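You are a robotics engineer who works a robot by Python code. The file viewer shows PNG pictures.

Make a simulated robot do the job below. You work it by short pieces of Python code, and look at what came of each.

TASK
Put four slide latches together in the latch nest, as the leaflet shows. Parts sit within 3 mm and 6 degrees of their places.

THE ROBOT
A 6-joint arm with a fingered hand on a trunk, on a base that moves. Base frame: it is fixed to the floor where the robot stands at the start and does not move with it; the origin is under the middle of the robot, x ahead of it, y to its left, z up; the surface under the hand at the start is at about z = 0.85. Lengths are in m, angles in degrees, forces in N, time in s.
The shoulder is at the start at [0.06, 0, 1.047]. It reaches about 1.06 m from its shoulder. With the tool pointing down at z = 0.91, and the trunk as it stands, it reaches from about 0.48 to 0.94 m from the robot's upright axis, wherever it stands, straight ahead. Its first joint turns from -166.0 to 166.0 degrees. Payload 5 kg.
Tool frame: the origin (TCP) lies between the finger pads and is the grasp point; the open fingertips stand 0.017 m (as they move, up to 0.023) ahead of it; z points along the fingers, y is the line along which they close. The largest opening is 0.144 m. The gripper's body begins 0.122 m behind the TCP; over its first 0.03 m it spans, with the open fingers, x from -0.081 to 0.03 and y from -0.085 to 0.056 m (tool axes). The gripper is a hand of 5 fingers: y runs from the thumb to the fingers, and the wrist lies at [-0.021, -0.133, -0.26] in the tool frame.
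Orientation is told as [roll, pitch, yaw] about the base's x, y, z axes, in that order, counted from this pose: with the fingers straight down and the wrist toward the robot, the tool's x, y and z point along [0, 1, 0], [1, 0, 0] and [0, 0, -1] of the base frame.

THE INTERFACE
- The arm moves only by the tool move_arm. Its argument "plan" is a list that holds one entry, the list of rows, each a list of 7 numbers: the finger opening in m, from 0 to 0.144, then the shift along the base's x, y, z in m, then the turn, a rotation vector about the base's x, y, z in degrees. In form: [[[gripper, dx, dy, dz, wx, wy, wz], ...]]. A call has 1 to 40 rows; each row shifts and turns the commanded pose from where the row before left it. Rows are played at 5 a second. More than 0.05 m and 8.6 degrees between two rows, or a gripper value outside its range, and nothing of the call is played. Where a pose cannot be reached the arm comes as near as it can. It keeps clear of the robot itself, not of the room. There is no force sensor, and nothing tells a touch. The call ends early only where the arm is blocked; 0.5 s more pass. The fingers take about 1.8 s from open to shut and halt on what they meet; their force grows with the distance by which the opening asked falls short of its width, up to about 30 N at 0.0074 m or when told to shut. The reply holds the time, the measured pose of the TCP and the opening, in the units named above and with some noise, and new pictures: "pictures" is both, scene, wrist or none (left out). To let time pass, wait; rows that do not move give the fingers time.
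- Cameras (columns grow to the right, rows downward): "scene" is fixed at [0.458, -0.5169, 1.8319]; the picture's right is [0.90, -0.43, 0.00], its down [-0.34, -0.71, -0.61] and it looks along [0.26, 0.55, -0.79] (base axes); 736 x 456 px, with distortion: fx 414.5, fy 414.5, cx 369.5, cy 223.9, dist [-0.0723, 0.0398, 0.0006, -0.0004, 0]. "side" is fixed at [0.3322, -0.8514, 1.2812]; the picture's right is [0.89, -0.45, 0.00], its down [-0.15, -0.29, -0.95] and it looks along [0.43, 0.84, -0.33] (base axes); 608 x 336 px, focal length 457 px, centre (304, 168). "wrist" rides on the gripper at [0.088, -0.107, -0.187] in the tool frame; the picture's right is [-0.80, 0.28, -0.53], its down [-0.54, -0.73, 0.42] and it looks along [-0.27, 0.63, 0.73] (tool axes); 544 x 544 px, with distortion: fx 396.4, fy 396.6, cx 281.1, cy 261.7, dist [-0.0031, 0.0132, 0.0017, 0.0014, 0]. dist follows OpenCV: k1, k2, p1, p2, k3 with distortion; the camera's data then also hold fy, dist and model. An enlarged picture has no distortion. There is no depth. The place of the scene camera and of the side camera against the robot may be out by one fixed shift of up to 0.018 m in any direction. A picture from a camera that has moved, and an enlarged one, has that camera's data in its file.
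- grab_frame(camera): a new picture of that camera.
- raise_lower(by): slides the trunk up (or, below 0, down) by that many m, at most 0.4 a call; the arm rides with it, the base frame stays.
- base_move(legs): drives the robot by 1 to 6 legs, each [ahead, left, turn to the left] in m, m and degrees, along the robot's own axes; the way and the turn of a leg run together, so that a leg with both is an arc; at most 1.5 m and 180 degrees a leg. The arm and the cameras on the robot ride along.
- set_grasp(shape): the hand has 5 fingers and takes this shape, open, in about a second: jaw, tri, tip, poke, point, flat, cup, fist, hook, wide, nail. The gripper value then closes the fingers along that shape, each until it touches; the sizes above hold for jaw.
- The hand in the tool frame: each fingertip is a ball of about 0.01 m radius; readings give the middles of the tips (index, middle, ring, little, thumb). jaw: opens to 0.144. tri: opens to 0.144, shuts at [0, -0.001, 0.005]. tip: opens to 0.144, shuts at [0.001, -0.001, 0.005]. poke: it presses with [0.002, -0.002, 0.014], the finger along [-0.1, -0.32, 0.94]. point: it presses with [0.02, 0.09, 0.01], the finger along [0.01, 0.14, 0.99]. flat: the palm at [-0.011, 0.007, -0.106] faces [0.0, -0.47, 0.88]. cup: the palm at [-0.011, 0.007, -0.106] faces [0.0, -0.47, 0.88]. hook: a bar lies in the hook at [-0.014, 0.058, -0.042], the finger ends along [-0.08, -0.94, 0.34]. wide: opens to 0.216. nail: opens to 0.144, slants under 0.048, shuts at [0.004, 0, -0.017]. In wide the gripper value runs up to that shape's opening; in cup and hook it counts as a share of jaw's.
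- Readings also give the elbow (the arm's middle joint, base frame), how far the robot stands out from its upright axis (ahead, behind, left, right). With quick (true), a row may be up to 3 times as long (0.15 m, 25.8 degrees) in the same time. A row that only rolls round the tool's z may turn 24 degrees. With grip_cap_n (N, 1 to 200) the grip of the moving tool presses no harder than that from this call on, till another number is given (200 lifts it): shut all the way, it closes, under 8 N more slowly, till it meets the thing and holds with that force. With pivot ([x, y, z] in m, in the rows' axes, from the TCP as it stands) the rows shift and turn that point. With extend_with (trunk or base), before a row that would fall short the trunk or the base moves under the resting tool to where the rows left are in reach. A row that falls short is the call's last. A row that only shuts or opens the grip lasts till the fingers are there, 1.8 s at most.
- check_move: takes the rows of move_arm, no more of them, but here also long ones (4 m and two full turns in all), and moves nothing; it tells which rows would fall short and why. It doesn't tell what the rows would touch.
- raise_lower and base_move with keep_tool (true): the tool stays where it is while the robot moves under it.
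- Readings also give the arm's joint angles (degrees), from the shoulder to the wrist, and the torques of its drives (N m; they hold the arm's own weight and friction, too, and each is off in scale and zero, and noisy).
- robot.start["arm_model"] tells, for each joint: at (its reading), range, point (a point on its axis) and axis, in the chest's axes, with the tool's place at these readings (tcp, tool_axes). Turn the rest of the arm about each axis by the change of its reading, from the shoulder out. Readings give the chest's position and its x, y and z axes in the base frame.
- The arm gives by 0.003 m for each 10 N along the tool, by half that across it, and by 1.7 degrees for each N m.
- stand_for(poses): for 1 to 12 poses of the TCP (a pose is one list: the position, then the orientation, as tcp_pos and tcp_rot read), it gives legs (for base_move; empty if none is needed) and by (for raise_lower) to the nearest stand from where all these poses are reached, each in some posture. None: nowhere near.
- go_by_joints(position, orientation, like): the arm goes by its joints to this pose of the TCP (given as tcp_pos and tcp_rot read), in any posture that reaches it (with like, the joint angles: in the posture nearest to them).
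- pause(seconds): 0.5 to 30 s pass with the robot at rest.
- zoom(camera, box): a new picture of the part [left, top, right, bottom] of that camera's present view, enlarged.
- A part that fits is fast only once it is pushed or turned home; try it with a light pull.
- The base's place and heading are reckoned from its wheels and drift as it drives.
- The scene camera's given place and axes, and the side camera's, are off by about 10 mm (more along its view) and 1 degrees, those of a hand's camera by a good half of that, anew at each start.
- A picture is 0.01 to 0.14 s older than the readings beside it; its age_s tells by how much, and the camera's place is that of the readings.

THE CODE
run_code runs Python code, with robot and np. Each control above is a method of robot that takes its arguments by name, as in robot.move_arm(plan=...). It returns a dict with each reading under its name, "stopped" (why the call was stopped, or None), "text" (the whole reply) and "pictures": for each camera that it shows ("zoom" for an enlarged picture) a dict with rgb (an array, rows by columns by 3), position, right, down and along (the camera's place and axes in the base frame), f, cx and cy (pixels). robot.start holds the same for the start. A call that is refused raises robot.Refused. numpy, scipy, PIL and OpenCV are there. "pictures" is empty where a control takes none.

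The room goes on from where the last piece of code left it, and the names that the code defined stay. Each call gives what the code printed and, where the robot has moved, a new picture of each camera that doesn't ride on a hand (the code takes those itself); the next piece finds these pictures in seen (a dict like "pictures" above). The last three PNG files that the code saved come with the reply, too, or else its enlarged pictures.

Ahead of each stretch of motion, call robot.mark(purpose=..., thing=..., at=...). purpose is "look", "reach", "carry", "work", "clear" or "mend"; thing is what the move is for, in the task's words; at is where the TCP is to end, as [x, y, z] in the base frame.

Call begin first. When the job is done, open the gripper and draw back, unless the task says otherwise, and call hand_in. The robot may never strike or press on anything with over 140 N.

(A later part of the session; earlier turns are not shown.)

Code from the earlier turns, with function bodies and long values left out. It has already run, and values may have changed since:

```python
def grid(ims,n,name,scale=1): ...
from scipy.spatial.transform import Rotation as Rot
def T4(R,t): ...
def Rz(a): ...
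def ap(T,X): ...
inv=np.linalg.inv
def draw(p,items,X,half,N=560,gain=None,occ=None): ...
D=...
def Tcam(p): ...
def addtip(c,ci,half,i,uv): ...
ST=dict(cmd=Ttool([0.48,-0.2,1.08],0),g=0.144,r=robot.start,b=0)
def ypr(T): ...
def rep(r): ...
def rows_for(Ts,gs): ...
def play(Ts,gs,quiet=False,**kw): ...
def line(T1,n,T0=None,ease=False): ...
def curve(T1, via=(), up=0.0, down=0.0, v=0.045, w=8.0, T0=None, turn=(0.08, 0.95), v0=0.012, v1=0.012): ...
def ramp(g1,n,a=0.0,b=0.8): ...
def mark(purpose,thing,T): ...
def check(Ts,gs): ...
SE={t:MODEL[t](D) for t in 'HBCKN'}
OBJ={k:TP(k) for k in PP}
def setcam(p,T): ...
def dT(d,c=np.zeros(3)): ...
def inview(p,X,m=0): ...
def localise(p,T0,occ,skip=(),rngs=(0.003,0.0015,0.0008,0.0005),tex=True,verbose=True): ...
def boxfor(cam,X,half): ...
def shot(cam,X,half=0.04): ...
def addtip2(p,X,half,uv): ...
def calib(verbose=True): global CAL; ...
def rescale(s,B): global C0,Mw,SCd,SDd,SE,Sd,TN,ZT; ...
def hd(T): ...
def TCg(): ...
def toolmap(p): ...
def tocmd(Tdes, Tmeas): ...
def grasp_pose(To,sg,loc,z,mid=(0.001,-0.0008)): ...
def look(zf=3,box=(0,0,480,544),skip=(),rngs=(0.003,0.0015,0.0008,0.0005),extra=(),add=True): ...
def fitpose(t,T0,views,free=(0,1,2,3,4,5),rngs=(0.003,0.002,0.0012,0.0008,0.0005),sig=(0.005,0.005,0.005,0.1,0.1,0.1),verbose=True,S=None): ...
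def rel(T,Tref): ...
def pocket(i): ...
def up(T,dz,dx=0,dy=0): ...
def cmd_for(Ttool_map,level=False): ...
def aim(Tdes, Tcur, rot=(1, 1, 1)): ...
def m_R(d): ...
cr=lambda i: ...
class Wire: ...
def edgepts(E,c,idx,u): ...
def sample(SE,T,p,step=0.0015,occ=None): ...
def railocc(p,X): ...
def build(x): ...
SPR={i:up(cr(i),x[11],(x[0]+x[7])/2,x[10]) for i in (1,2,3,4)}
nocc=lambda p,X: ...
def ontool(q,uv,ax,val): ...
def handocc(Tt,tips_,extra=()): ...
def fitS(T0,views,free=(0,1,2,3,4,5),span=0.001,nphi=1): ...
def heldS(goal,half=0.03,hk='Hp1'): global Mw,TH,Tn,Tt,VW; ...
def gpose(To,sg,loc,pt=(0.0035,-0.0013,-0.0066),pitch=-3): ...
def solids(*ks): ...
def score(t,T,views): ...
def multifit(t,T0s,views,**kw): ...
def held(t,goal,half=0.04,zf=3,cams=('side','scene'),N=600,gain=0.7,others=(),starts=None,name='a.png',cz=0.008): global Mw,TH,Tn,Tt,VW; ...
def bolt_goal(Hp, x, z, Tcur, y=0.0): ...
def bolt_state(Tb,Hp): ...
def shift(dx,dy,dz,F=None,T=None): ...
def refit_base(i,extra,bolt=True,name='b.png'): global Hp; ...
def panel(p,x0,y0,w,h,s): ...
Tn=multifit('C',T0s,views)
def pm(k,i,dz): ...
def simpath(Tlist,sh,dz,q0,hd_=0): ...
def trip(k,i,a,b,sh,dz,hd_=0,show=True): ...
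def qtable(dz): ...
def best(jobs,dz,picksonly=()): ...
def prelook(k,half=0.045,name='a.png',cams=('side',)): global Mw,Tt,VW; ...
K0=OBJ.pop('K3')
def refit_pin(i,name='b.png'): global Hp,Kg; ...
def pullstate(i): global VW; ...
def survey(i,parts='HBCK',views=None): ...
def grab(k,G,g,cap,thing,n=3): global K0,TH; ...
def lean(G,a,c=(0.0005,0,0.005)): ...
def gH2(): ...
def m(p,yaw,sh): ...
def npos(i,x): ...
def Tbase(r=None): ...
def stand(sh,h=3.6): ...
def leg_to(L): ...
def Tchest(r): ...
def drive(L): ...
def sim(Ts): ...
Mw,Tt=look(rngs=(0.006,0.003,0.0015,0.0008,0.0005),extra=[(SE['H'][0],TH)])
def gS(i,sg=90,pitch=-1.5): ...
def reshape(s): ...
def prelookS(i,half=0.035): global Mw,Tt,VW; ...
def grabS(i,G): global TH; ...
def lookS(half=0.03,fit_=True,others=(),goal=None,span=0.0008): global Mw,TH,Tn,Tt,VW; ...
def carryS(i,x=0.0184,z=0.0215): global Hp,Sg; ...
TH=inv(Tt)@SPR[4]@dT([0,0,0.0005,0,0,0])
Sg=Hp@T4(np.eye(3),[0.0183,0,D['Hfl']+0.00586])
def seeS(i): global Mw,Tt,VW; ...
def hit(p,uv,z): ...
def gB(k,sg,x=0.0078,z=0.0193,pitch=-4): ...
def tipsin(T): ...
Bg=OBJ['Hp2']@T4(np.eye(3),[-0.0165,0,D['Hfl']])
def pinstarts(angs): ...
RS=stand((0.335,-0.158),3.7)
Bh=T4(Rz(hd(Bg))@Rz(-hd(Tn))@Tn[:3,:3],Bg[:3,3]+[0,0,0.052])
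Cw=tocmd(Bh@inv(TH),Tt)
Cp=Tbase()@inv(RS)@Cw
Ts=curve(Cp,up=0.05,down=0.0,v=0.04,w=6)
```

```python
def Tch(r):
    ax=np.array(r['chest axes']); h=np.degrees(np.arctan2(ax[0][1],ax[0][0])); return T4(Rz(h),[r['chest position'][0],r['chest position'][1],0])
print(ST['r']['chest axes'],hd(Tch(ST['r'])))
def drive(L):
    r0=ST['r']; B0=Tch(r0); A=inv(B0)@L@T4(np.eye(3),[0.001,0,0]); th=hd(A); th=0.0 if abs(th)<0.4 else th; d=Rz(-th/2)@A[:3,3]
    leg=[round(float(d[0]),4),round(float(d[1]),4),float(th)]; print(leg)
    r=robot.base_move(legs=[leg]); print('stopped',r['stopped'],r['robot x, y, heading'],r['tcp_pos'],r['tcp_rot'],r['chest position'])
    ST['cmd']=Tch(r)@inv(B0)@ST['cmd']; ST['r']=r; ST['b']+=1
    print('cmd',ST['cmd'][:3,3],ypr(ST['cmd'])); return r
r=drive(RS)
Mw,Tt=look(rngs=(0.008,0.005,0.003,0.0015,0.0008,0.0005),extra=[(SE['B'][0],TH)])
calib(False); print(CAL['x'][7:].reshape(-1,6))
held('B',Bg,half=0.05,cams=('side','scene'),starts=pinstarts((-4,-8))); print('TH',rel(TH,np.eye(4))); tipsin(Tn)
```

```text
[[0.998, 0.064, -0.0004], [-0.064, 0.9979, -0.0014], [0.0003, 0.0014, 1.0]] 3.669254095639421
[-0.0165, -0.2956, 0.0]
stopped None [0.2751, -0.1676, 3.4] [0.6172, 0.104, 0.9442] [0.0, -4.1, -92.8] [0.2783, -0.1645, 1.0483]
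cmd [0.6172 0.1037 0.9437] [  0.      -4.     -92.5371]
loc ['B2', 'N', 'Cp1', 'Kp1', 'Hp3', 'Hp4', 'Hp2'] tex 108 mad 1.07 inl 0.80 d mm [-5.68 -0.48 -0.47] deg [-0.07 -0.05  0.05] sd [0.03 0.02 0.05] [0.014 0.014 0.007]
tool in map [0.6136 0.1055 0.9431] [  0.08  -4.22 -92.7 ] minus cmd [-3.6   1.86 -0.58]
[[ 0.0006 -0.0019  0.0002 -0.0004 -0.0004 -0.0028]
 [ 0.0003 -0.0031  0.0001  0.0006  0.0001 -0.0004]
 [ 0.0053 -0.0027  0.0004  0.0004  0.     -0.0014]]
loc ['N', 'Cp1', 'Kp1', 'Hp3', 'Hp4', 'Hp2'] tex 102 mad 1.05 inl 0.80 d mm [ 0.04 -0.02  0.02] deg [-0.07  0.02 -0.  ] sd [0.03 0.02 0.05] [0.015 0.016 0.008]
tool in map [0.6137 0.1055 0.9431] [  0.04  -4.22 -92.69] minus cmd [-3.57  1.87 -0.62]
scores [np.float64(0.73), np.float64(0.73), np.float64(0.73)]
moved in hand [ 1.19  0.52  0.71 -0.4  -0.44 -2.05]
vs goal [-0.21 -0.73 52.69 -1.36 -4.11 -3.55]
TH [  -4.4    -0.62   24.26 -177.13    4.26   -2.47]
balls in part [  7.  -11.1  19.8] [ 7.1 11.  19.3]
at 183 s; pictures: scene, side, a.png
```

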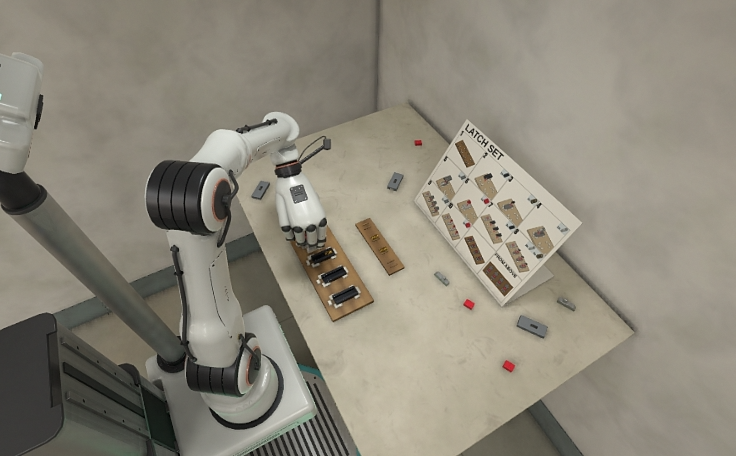

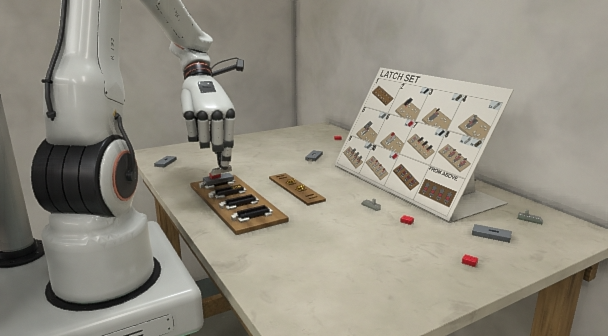

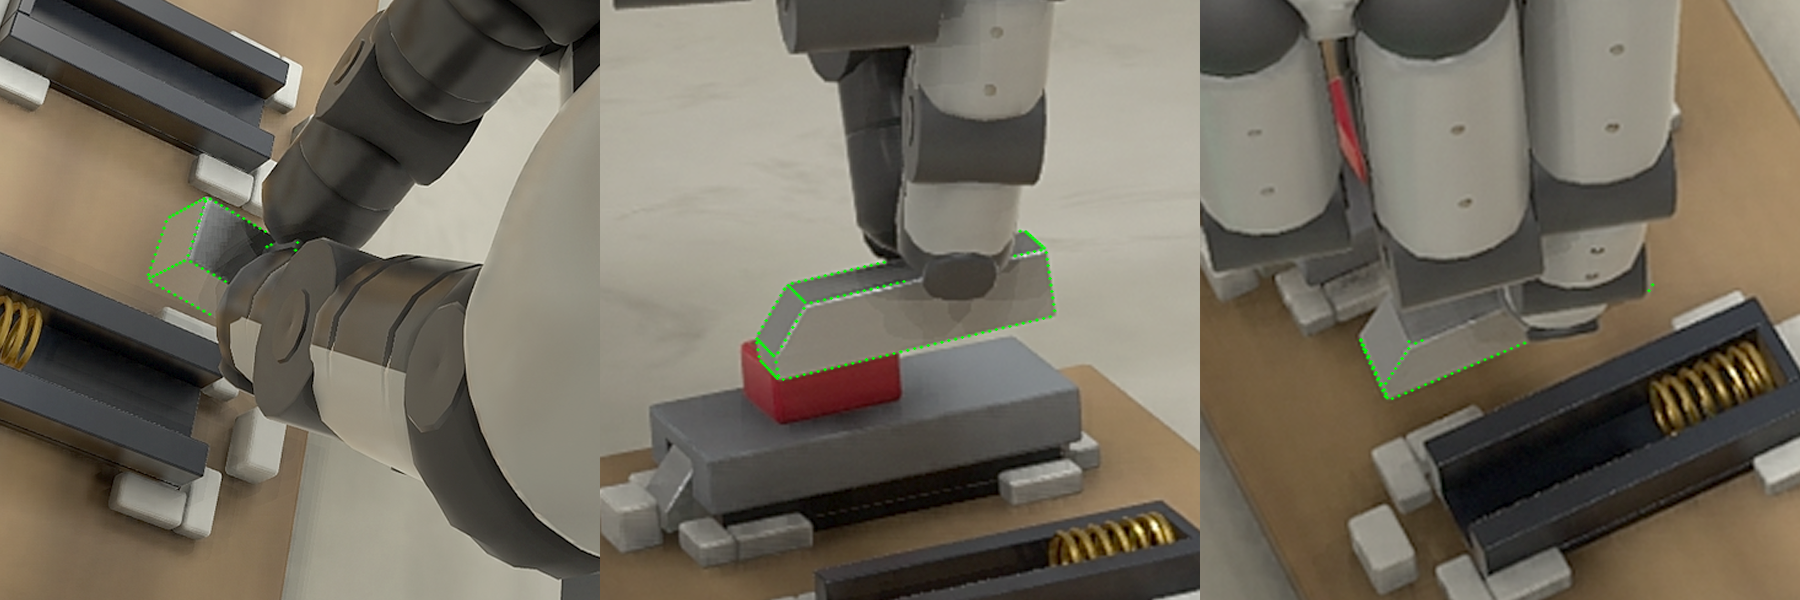

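```python
OFF=np.array([0.0036,-0.0015,0.0007])
Hp=OBJ['Hp2']
def Bat(x,z,pitch=0,y=0): return Hp@T4(Rot.from_euler('y',pitch,degrees=True).as_matrix(),[x/1000,y/1000,z/1000])
C=aim(Bat(-19,16,1.0),Tn,rot=(0.6,1,1)); print(C[:3,3],ypr(C))
play(line(C,5,ease=True),[0.0]*5)
held('B',Hp,half=0.04,cams=('side','scene'),starts=pinstarts((-3,3))); print('TH',rel(TH,np.eye(4))); tipsin(Tn)
VW=[Mw,shot('side',Hp[:3,3],0.05)]
refit_base(2,[(SE['B'][0],Tn)],bolt=False); print(rel(Tn,Hp))
```

```text
[0.617  0.1043 0.9038] [ -5.134   -3.4405 -88.6091]
t 185.1 stopped None tcp [0.6163, 0.1039, 0.9036] [-5.2, -3.5, -88.9] open 0.0025 cmd [0.617  0.1043 0.9038] [ -5.13  -3.44 -88.61]
  tips [0.0017, 0.0112, 0.0046] [0.0008, -0.0109, 0.004] q [-52.4, 18.1, 0.0, 108.8, -53.7, 109.8, 114.0] chest [0.2783, -0.1649, 1.0483]
loc ['N', 'R', 'Cp1', 'Kp1', 'Hp3', 'Hp4', 'Hp2'] tex 69 mad 1.01 inl 0.78 d mm [2.63 0.82 0.15] deg [0.08 0.04 0.04] sd [0.02 0.02 0.03] [0.01  0.011 0.007]
tool in map [0.6138 0.1063 0.9028] [ -5.13  -3.48 -88.88] minus cmd [-3.22  1.97 -0.99]
scores [np.float64(0.73), np.float64(0.73), np.float64(0.73)]
moved in hand [-0.04 -0.14 -0.58  0.37 -0.31 -0.48]
vs goal [-18.7    0.03  15.06  -0.02   0.7   -0.59]
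TH [  -4.39   -0.51   24.85 -176.72    4.55   -1.97]
balls in part [  7.3 -10.8  20.4] [ 7.2 11.4 19.7]
fit H 395 0.74 0.95 sd [0.03 0.03 0.04]
housing [ 0.47 -0.19  0.1   0.    0.   -0.44]
[-18.92  -0.11  15.06  -0.02   0.7   -0.2 ]
at 185 s; pictures: scene, side, a.png, b.png
```

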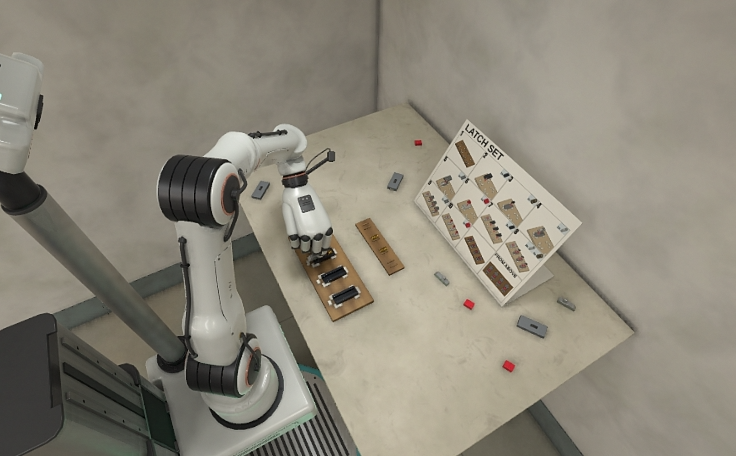

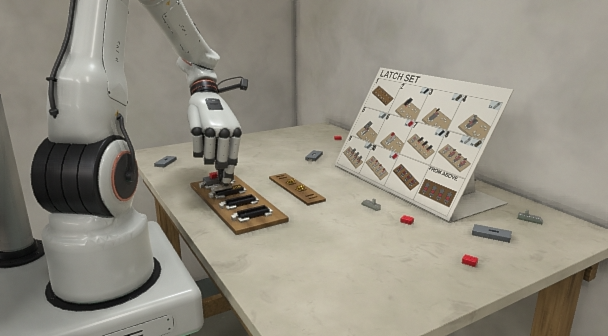

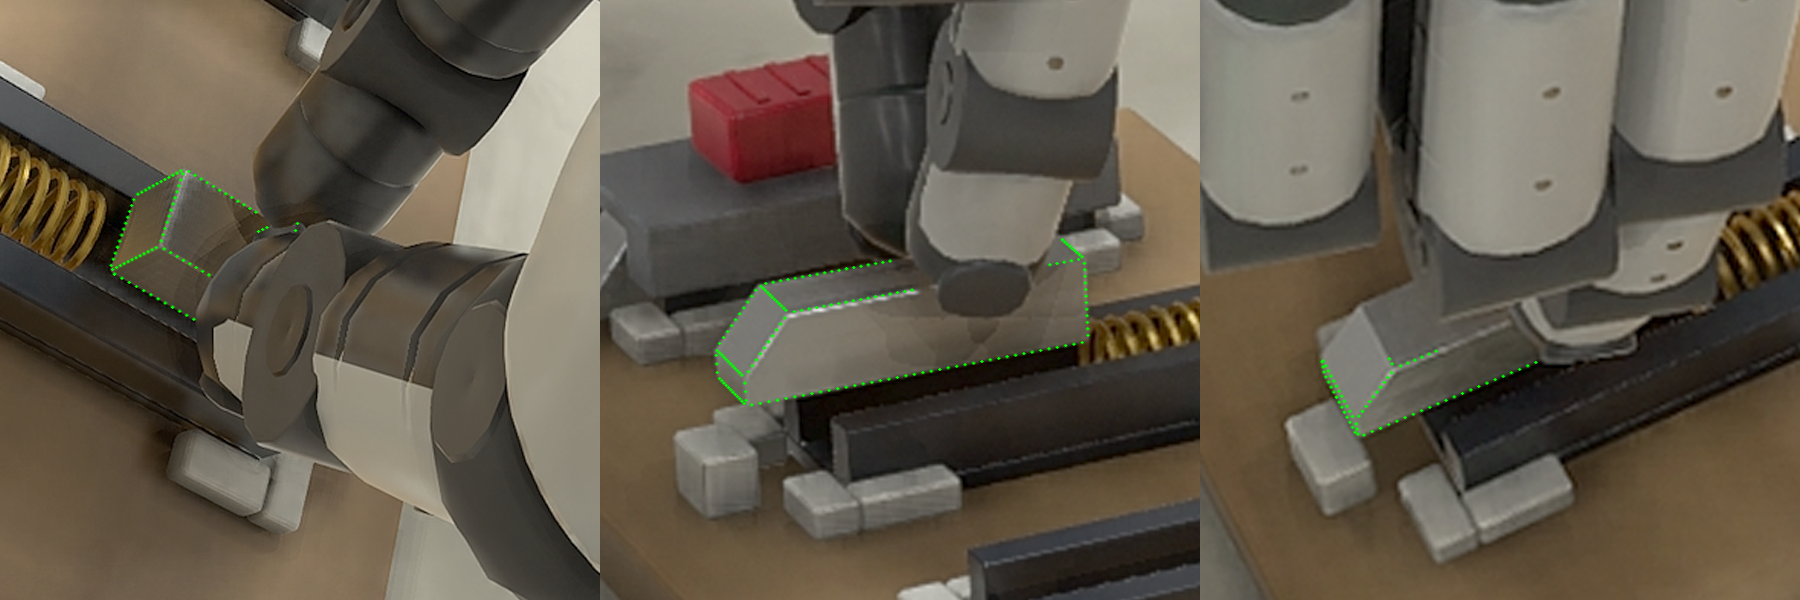

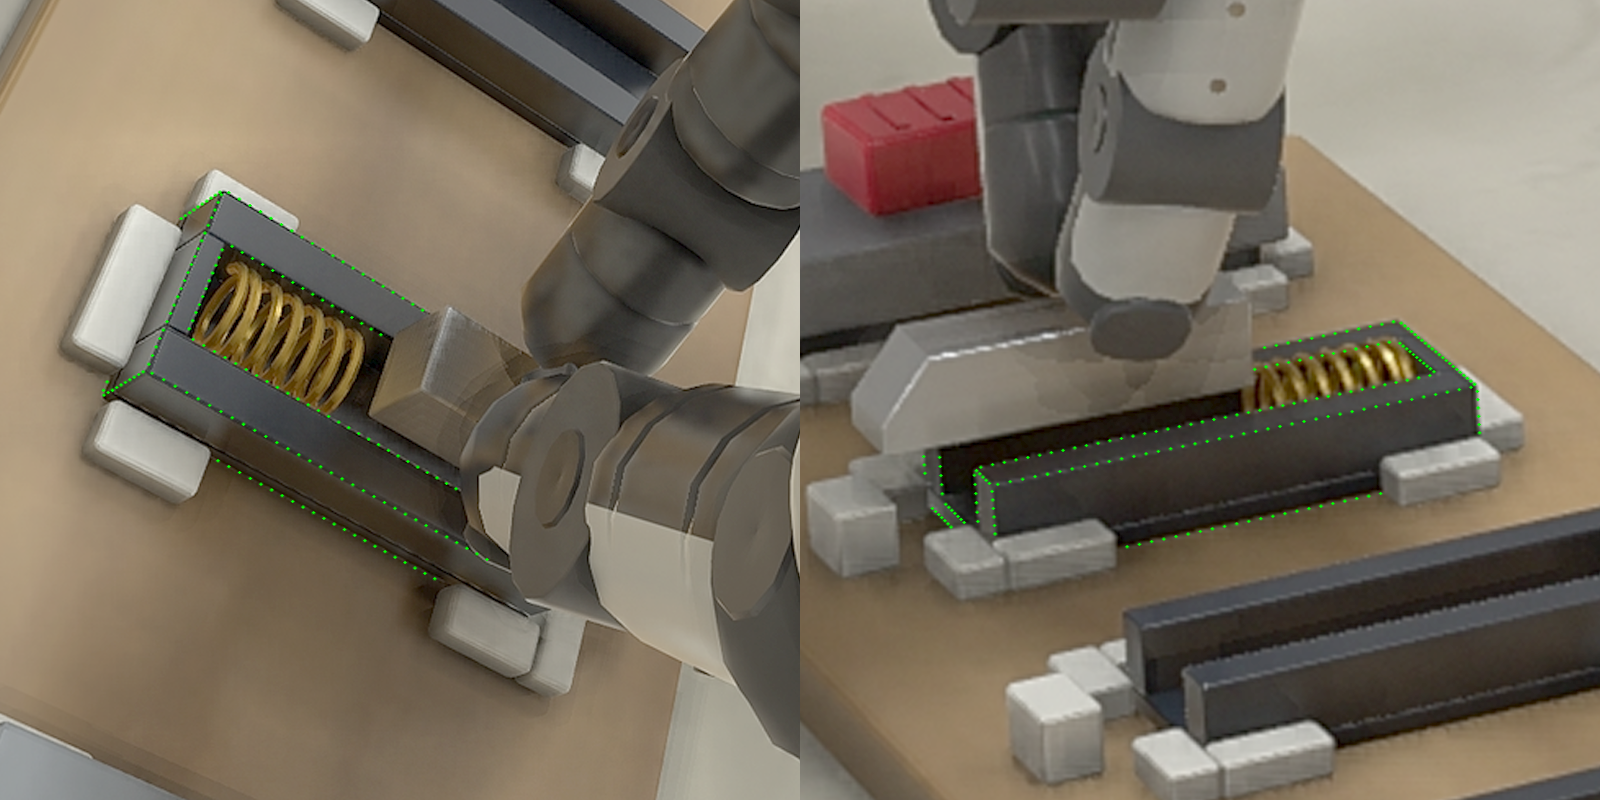

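```python
Ts=[shift(0.2,0.05,-2.6),shift(0.4,0.05,-5.0),shift(1.6,0.05,-5.2),shift(2.8,0.05,-5.3)]
play(Ts,[0.0]*4)
held('B',Hp,half=0.04,cams=('side','scene'),others=('Hp2','N'),starts=pinstarts((-3,3))); print('TH',rel(TH,np.eye(4))); tipsin(Tn)
print('nose in pocket',(ap(inv(pocket(2))@Tn,[-0.024,0,0])*1000).round(2),'rear in housing',(ap(inv(Hp)@Tn,[0.024,0,0])*1000).round(2))
```

```text
t 186.3 stopped None tcp [0.6202, 0.1036, 0.899] [-5.2, -3.5, -88.9] open 0.0025 cmd [0.6198 0.1045 0.8985] [ -5.13  -3.44 -88.61]
  tips [0.0017, 0.0112, 0.0046] [0.0008, -0.0109, 0.004] q [-52.0, 18.7, 0.0, 108.6, -53.5, 109.0, 114.3] chest [0.2783, -0.1649, 1.0483]
loc ['N', 'R', 'Cp1', 'Kp1', 'Hp3', 'Hp4', 'Hp2'] tex 84 mad 0.91 inl 0.80 d mm [ 1.46  0.35 -0.05] deg [-0.   -0.11  0.01] sd [0.02 0.02 0.03] [0.009 0.01  0.006]
tool in map [0.6172 0.1061 0.8981] [ -5.12  -3.47 -88.89] minus cmd [-2.61  1.54 -0.36]
scores [np.float64(0.62), np.float64(0.62), np.float64(0.62)]
moved in hand [-0.23 -0.05  0.07  1.11  0.14  1.01]
vs goal [-15.76  -0.57  10.45   1.1    0.83   0.8 ]
TH [  -4.62   -0.45   24.8  -175.69    4.47   -3.  ]
balls in part [  7.3 -10.4  20.5] [ 7.6 11.7 19.5]
nose in pocket [-39.28  -0.79  10.9 ] rear in housing [ 8.24 -0.24 10.11]
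at 186 s; pictures: scene, side, a.png
```

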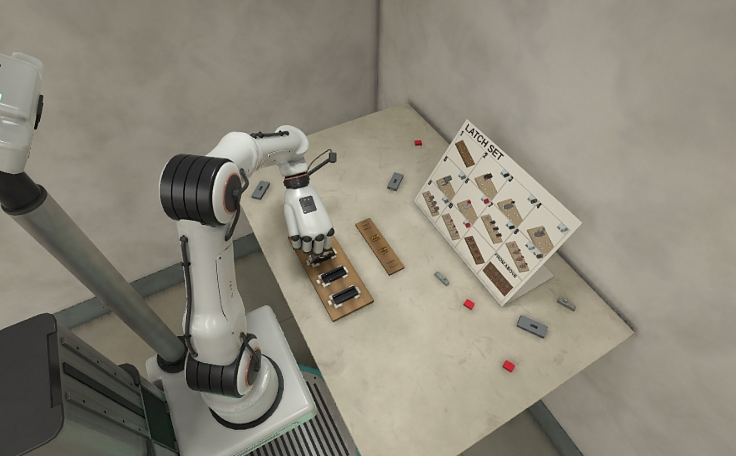

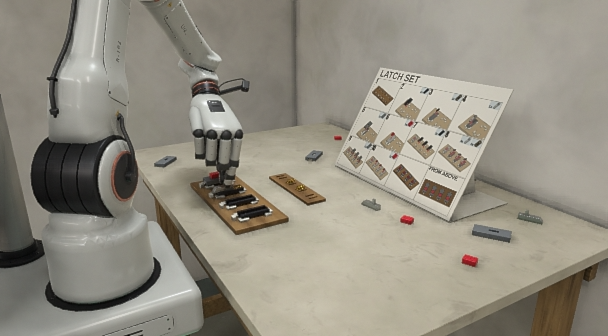

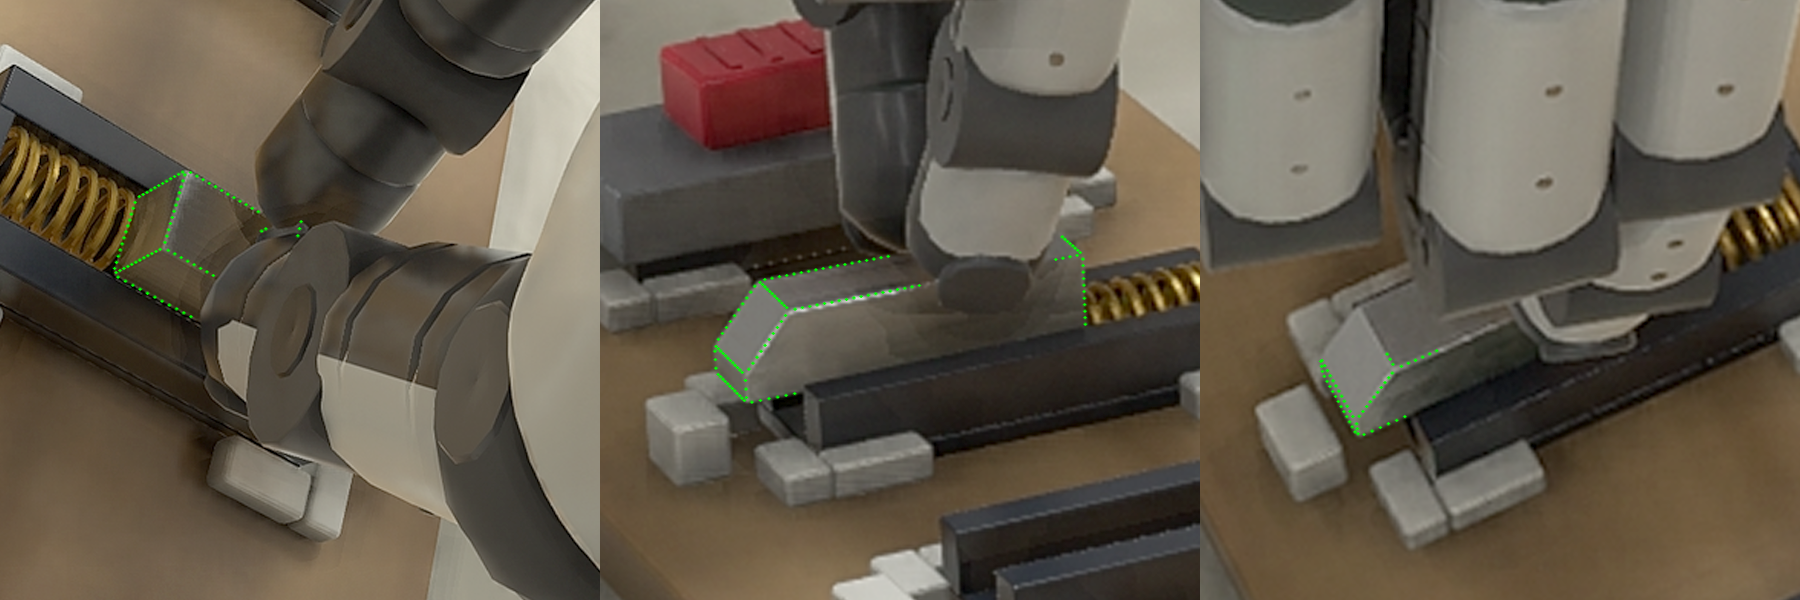

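```python
Ts=[shift(-0.3,0.3,-2.5),shift(-0.5,0.4,-5.2),shift(-0.5,0.4,-7.5)]
play(Ts,[0.0]*3)
held('B',Hp,half=0.04,cams=('side','scene'),others=('Hp2','N'),starts=pinstarts((-3,3))); print('TH',rel(TH,np.eye(4))); tipsin(Tn)
print('nose in pocket',(ap(inv(pocket(2))@Tn,[-0.024,0,0])*1000).round(2),'rear in housing',(ap(inv(Hp)@Tn,[0.024,0,0])*1000).round(2))
```

```text
t 187.2 stopped None tcp [0.6198, 0.1039, 0.8908] [-5.2, -3.5, -88.9] open 0.0025 cmd [0.6193 0.1049 0.891 ] [ -5.13  -3.44 -88.61]
  tips [0.0017, 0.0112, 0.0046] [0.0008, -0.0109, 0.004] q [-52.2, 19.4, 0.0, 108.9, -52.9, 107.8, 115.3] chest [0.2783, -0.1649, 1.0483]
loc ['N', 'R', 'Cp1', 'Kp1', 'Hp3', 'Hp4', 'Hp2'] tex 94 mad 0.92 inl 0.82 d mm [ 2.49  0.76 -0.13] deg [ 0.05 -0.1  -0.05] sd [0.02 0.02 0.03] [0.01  0.01  0.007]
tool in map [0.6164 0.1066 0.8909] [ -5.11  -3.51 -88.88] minus cmd [-2.83  1.65 -0.05]
scores [np.float64(0.61), np.float64(0.61), np.float64(0.61)]
moved in hand [ 0.16  0.47 -0.07  2.76 -0.78 -0.21]
vs goal [-16.32   0.4    3.2    3.83   0.05   0.58]
TH [  -4.48   -0.92   24.83 -172.91    5.22   -2.73]
balls in part [ 7.4 -9.9 21. ] [ 7.6 12.1 18.9]
nose in pocket [-39.84   0.28   3.32] rear in housing [7.68 0.65 3.17]
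at 187 s; pictures: scene, side, a.png
```

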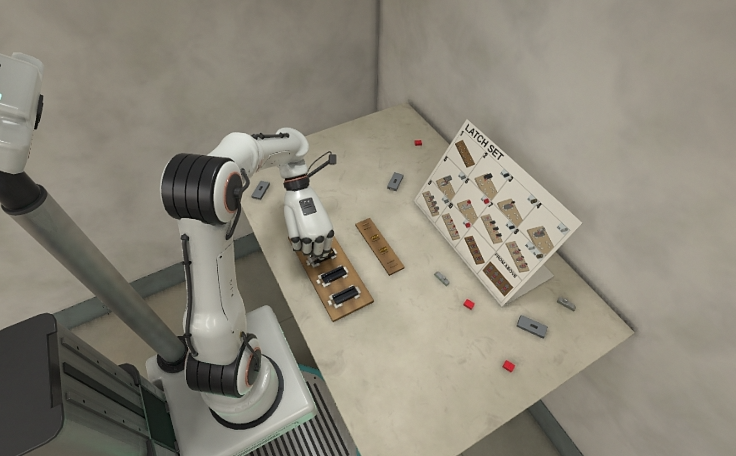

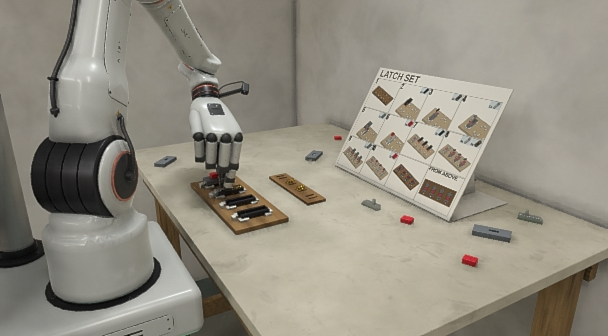

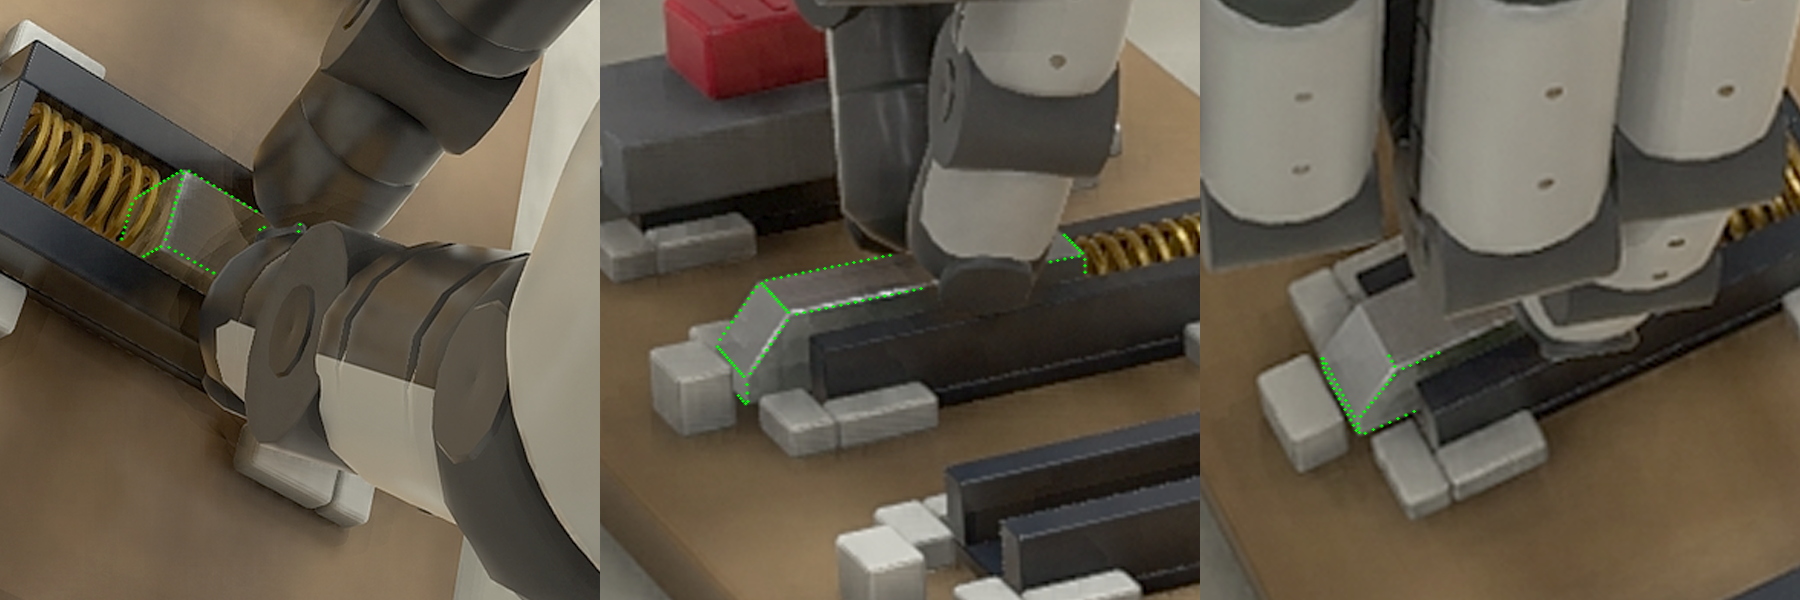

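```python
Cd=shift(0,0,-0.3)
mark('clear','bolt',shift(0,0,25))
play([Cd],[0.02]); OBJ['Bp2']=Bat(-16.3,2.76)
G=gS(2,-90); print(G[:3,3],ypr(G))
C=cmd_for(G); C[2,3]+=0.065
Cu=shift(0,0,22); Ts=[shift(0,0,8),Cu]+curve(C,up=0.015,down=0.0,T0=Cu,v0=0.025)
print(np.array([np.r_[T[:3,3],ypr(T)] for T in Ts]).round(3)); print(sim(Ts+[cmd_for(G)]).round(0)[-2:])
for i in (3,4):
    P=gpose(pocket(i),-90,(0.018,0,0.015),pt=(0.0036,-0.0012,-0.009),pitch=-1.5); print(i,sim([cmd_for(P)]*3).round(0)[-1])
mark('reach','spring',cmd_for(G))
play(Ts,[0.02]*3+list(np.linspace(0.03,0.07,len(Ts)-3)))
survey(2)
```

```text
t 188.7 stopped None tcp [0.6197, 0.1058, 0.8901] [-5.2, -3.5, -88.9] open 0.0196 cmd [0.6193 0.1049 0.8907] [ -5.13  -3.44 -88.61]
  tips [0.0011, 0.0192, 0.0058] [0.0005, -0.022, 0.0033] q [-52.1, 19.4, 0.0, 108.9, -52.8, 107.7, 115.4] chest [0.2783, -0.1649, 1.0483]
[0.7826 0.1055 0.8569] [  0.      -1.5    -86.3249]
[[  0.619   0.105   0.899  -5.134  -3.44  -88.609]
 [  0.619   0.105   0.913  -5.134  -3.44  -88.609]
 [  0.642   0.105   0.922  -4.774  -3.304 -88.449]
 [  0.679   0.105   0.924  -3.503  -2.824 -87.883]
 [  0.718   0.104   0.924  -1.998  -2.255 -87.214]
 [  0.749   0.104   0.924  -0.846  -1.82  -86.701]
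 [  0.772   0.104   0.923  -0.151  -1.557 -86.392]
 [  0.786   0.104   0.923   0.     -1.5   -86.325]]
[[-41.  28.  90. -63. 108. 104.   0.]
 [-41.  33.  93. -59.  99. 111.   0.]]
3 [-47.  13. 122. -54.  92. 122.   0.]
4 [-40.   6. 130. -56.  87. 121.   0.]
t 190.8 stopped None tcp [0.7875, 0.103, 0.9221] [-0.4, -1.5, -86.8] open 0.0658 cmd [0.7862 0.104  0.9226] [  0.    -1.5  -86.32]
  tips [0.0001, 0.0452, 0.0063] [-0.0003, -0.0466, 0.0042] q [-40.1, 28.4, 0.0, 89.9, -62.8, 108.6, 102.9] chest [0.2779, -0.1642, 1.0463]
Bp2 [-15.52  -0.28   2.86   0.     0.     0.55] score 0.58
Hp2 [ 0.45 -0.21  0.1   0.    0.    0.15] score 0.67
at 191 s; pictures: scene, side, 1469_zoom.png, 1470_zoom.png
```

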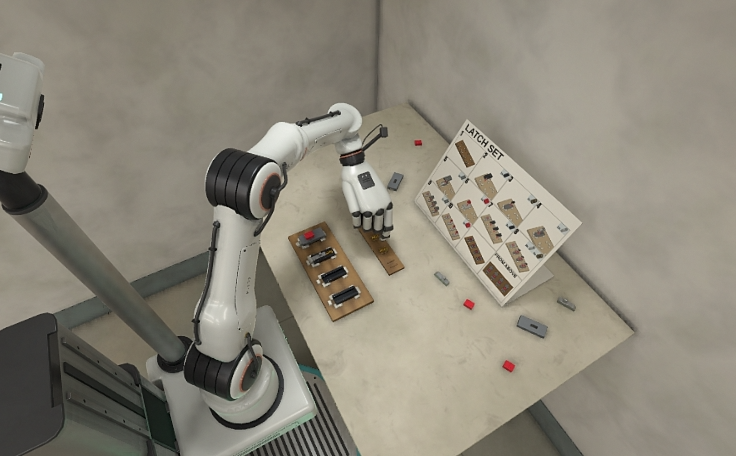

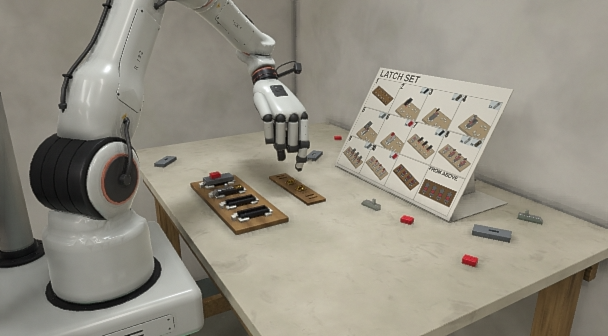

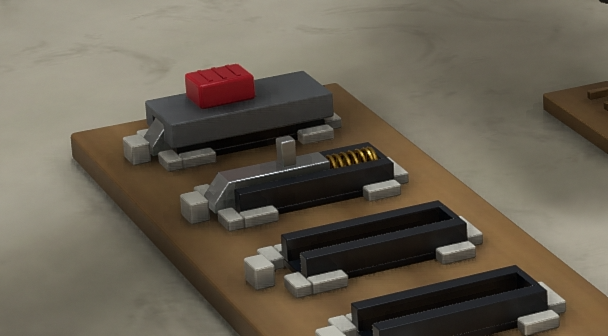

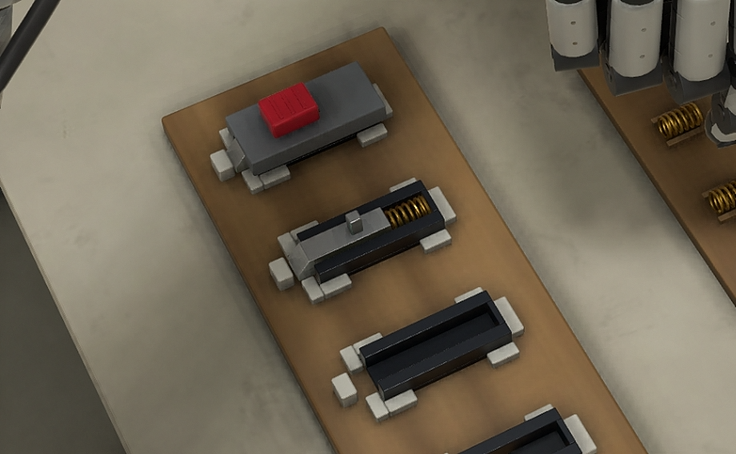

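```python
reshape('nail')
C=cmd_for(G); Ts=[]
for z in (63,60,57,53,49,44,38,31,25,20):
    T=C.copy(); T[2,3]+=z/1000; Ts.append(T)
play(Ts,[0.11,0.09,0.07,0.05,0.03,0.017,0.017,0.017,0.017,0.017])
def prelookS(i,half=0.035):
    global Mw,Tt,VW
    Mw,Tt=look(); occ=handocc(Tt,ST['r']['fingertips']); X=SPR[i][:3,3]+[0,0,0.008]; VW=[Mw,shot('side',X,half)]
    grid([draw(p,[(SE['S'],SPR[i])],X,half,800,0.7,occ) for p in VW],2,'a.png')
prelookS(2)
```

```text
nail None 0.1305
t 194.3 stopped None tcp [0.7869, 0.1034, 0.8777] [-0.2, -1.7, -86.6] open 0.0201 cmd [0.7862 0.104  0.8776] [  0.    -1.5  -86.32]
  tips [0.0038, 0.0192, -0.016] [0.0031, -0.0226, -0.0178] q [-40.1, 31.4, 0.0, 92.1, -59.9, 102.0, 108.6] chest [0.2778, -0.1642, 1.0463]
loc ['B2', 'K1', 'K2', 'R'] tex 64 mad 0.72 inl 0.94 d mm [2.53 0.17 0.16] deg [0.1  0.09 0.03] sd [0.03 0.03 0.05] [0.011 0.02  0.009]
tool in map [0.7843 0.1055 0.877 ] [ -0.18  -1.44 -86.67] minus cmd [-1.86  1.54 -0.61]
at 194 s; pictures: scene, side, a.png
```

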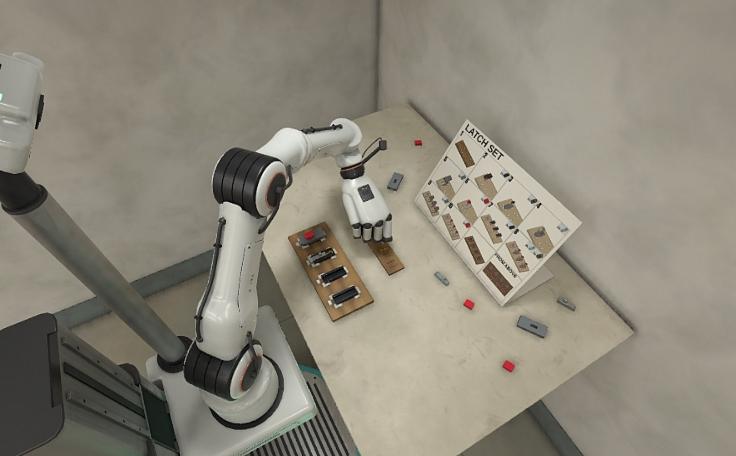

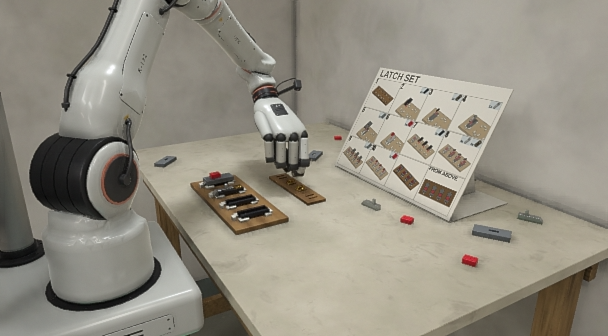

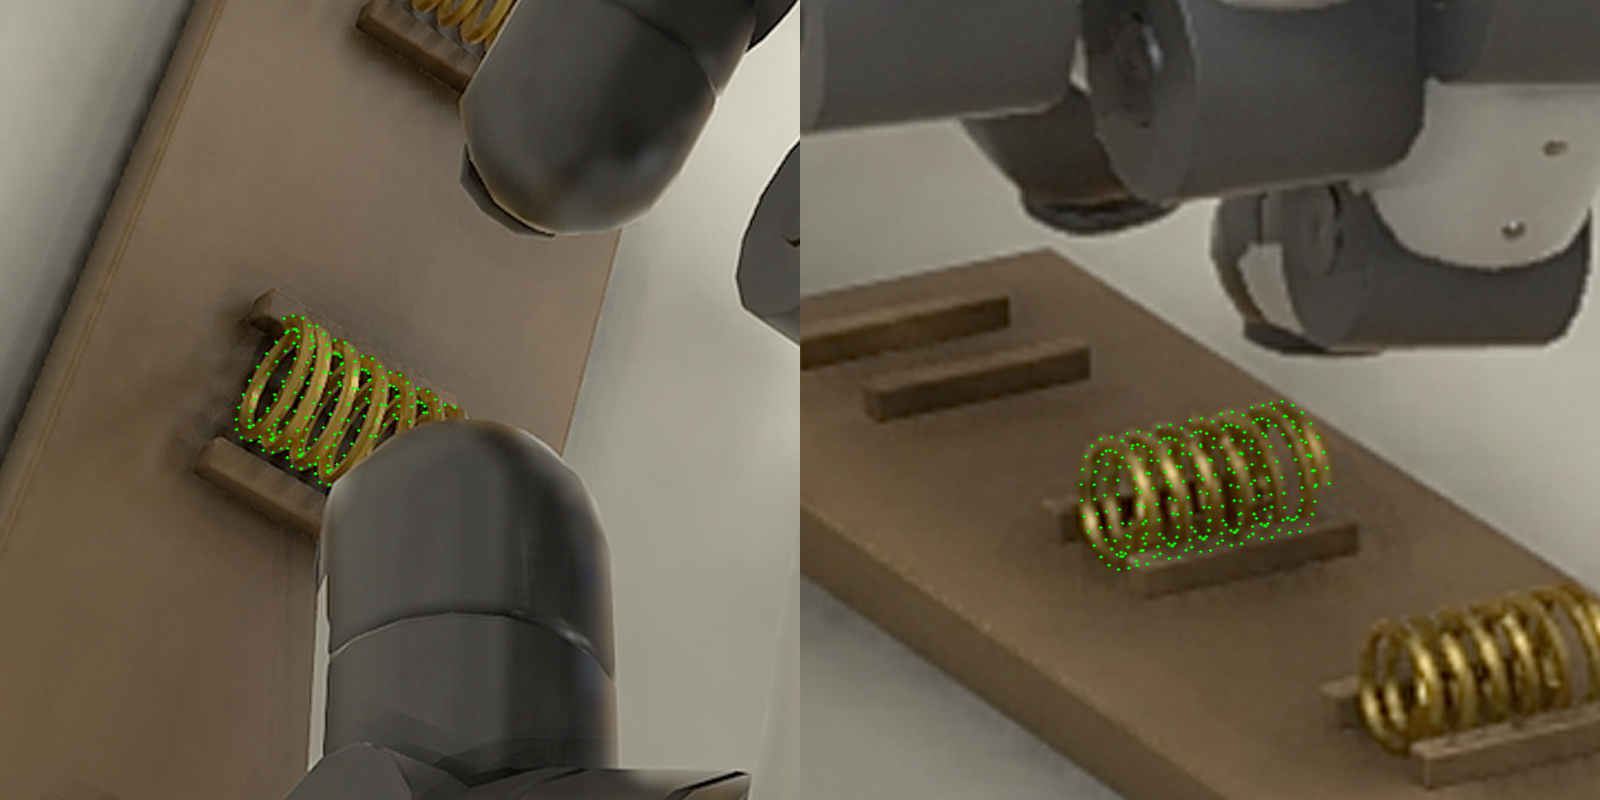

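```python
calib(False)
G=gS(2,-90); G[:3,3]-=G[:3,0]*0.0004
grabS(2,G)
lookS(fit_=False,goal=SPR[2])
```

```text
t 196.7 stopped None tcp [0.7855, 0.1034, 0.8574] [-0.2, -1.7, -86.6] open 0.005 cmd [0.7841 0.1039 0.8575] [  0.    -1.5  -86.32]
  tips [0.0054, 0.012, -0.0172] [0.003, -0.015, -0.0181] q [-40.3, 32.8, 0.0, 93.0, -58.8, 99.3, 111.1] chest [0.2778, -0.1641, 1.0463]
loc ['B2', 'K1', 'R'] tex 85 mad 0.69 inl 0.92 d mm [-0.07  0.15 -0.18] deg [ 0.06  0.04 -0.06] sd [0.03 0.04 0.05] [0.013 0.019 0.011]
tool in map [0.7821 0.1061 0.857 ] [ -0.19  -1.42 -86.68] minus cmd [-1.98  2.14 -0.59]
TH [   4.     -1.19   -8.3  -178.5     0.      0.  ]
vs goal [-0.04  0.57  0.01  0.08  0.19 -0.36]
at 197 s; pictures: scene, side, a.png
```

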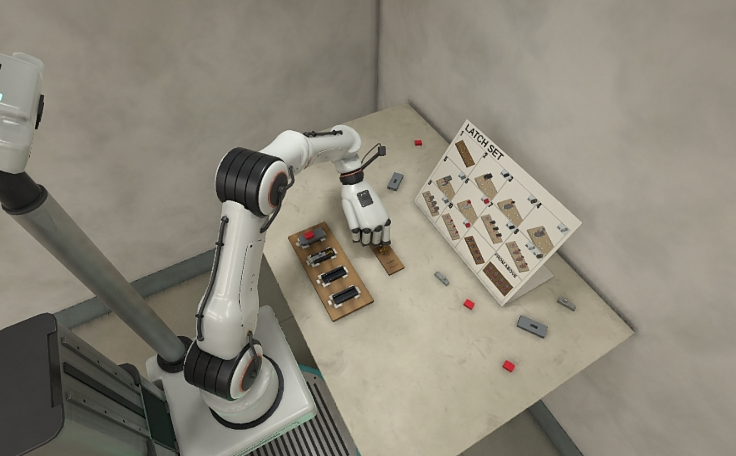

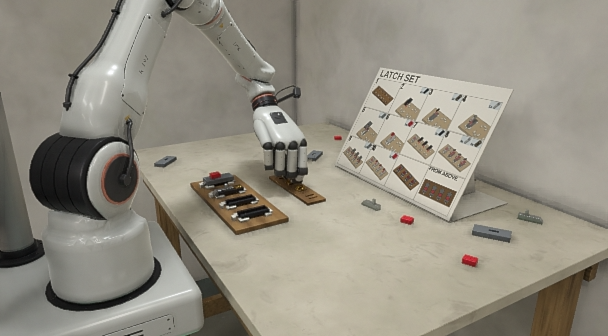

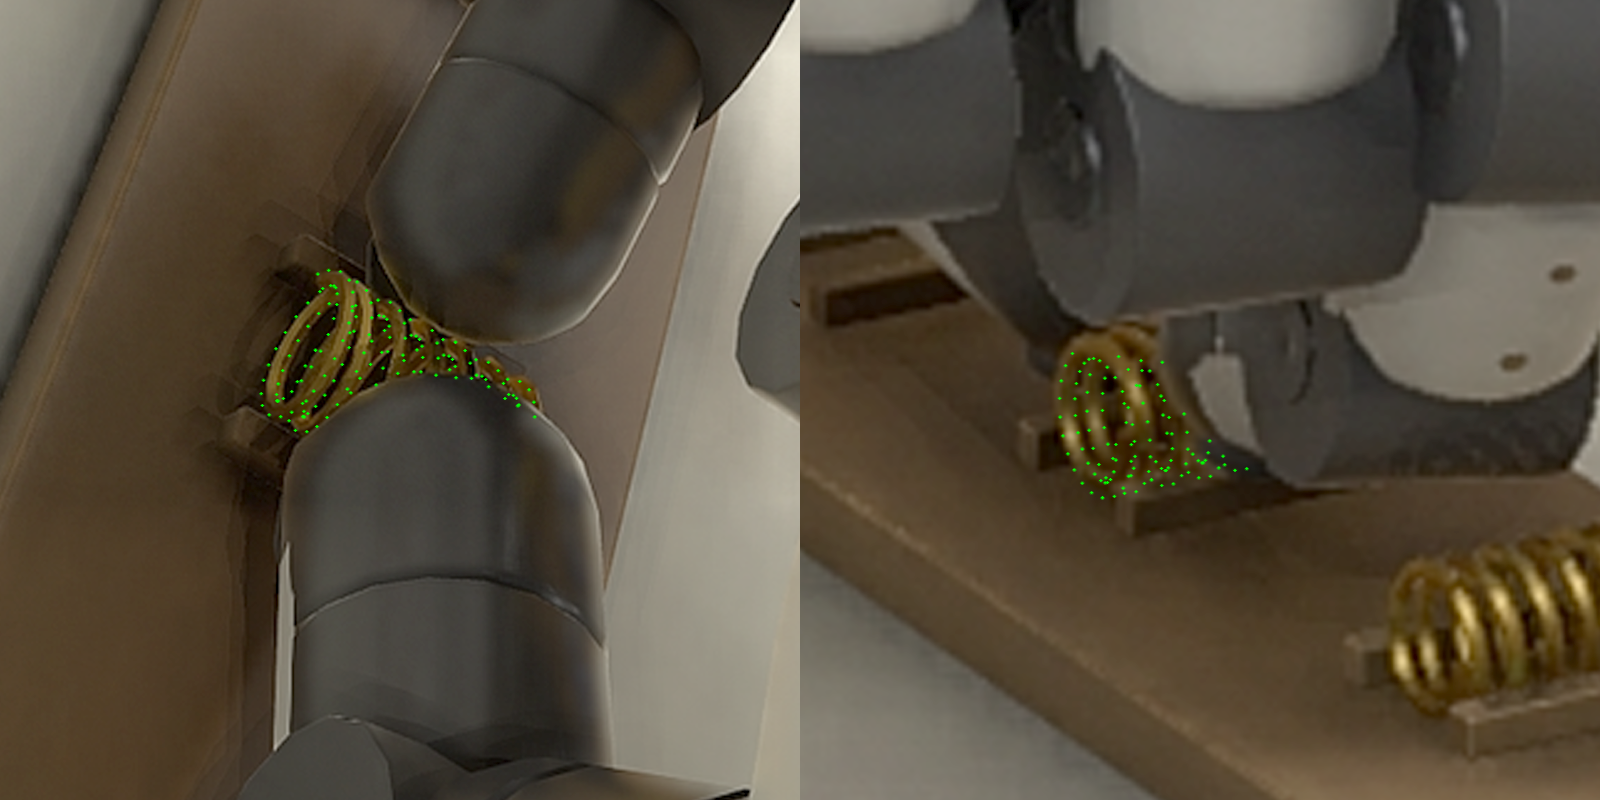

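```python
TH=inv(Tt)@SPR[2]@dT([0,0,0.0007,0,0,0]); SPR.pop(2)
carryS(3)
lookS(goal=Sg,others=('Hp3',))
VW=[Mw,shot('side',Hp[:3,3],0.05)]
refit_base(3,[],bolt=False)
Sg=Hp@T4(np.eye(3),[0.0183,0,D['Hfl']+0.00586]); print(rel(Tn,Sg))
```

```text
[[  0.784   0.104   0.864   0.     -1.5   -86.325]
 [  0.784   0.104   0.872   0.     -1.5   -86.325]
 [  0.784   0.104   0.88    0.     -1.5   -86.325]
 [  0.772   0.098   0.892   0.     -1.5   -86.319]
 [  0.742   0.083   0.898   0.     -1.5   -86.287]
 [  0.708   0.066   0.901   0.     -1.5   -86.243]
 [  0.677   0.05    0.896   0.     -1.5   -86.203]
 [  0.654   0.038   0.889   0.     -1.5   -86.178]
 [  0.647   0.035   0.877   0.     -1.5   -86.172]]
[-47.  11. 122. -54.  93. 121.   0.]
t 199.0 stopped None tcp [0.6467, 0.0341, 0.8757] [0.2, -1.6, -86.5] open 0.005 cmd [0.6466 0.0347 0.8766] [  0.    -1.5  -86.17]
  tips [0.0054, 0.012, -0.0172] [0.003, -0.015, -0.0181] q [-46.5, 11.6, 0.0, 121.7, -53.9, 93.4, 121.5] chest [0.2779, -0.1649, 1.0475]
loc ['B2', 'N', 'Hp3', 'Hp4', 'Hp2', 'Bp2'] tex 118 mad 1.05 inl 0.79 d mm [-0.42  0.03 -0.18] deg [ 0.05  0.01 -0.1 ] sd [0.02 0.02 0.04] [0.015 0.015 0.008]
tool in map [0.6438 0.0366 0.8757] [  0.17  -1.62 -86.52] minus cmd [-2.76  1.88 -0.89]
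fit S score 0.48 n 225 1.07
moved in hand [ -0.25   0.58  -0.17 -26.79   1.37   1.26]
TH [  3.79  -1.19  -8.82 154.62  -1.13  -1.65]
vs goal [ -1.11   0.41  12.45 -27.     1.     1.27]
fit H 371 0.78 0.88 sd [0.03 0.04 0.04]
housing [0.16 0.11 0.1  0.   0.   0.25]
[ -1.01   0.27  12.45 -27.     1.     1.15]
at 199 s; pictures: scene, side, a.png, b.png
```

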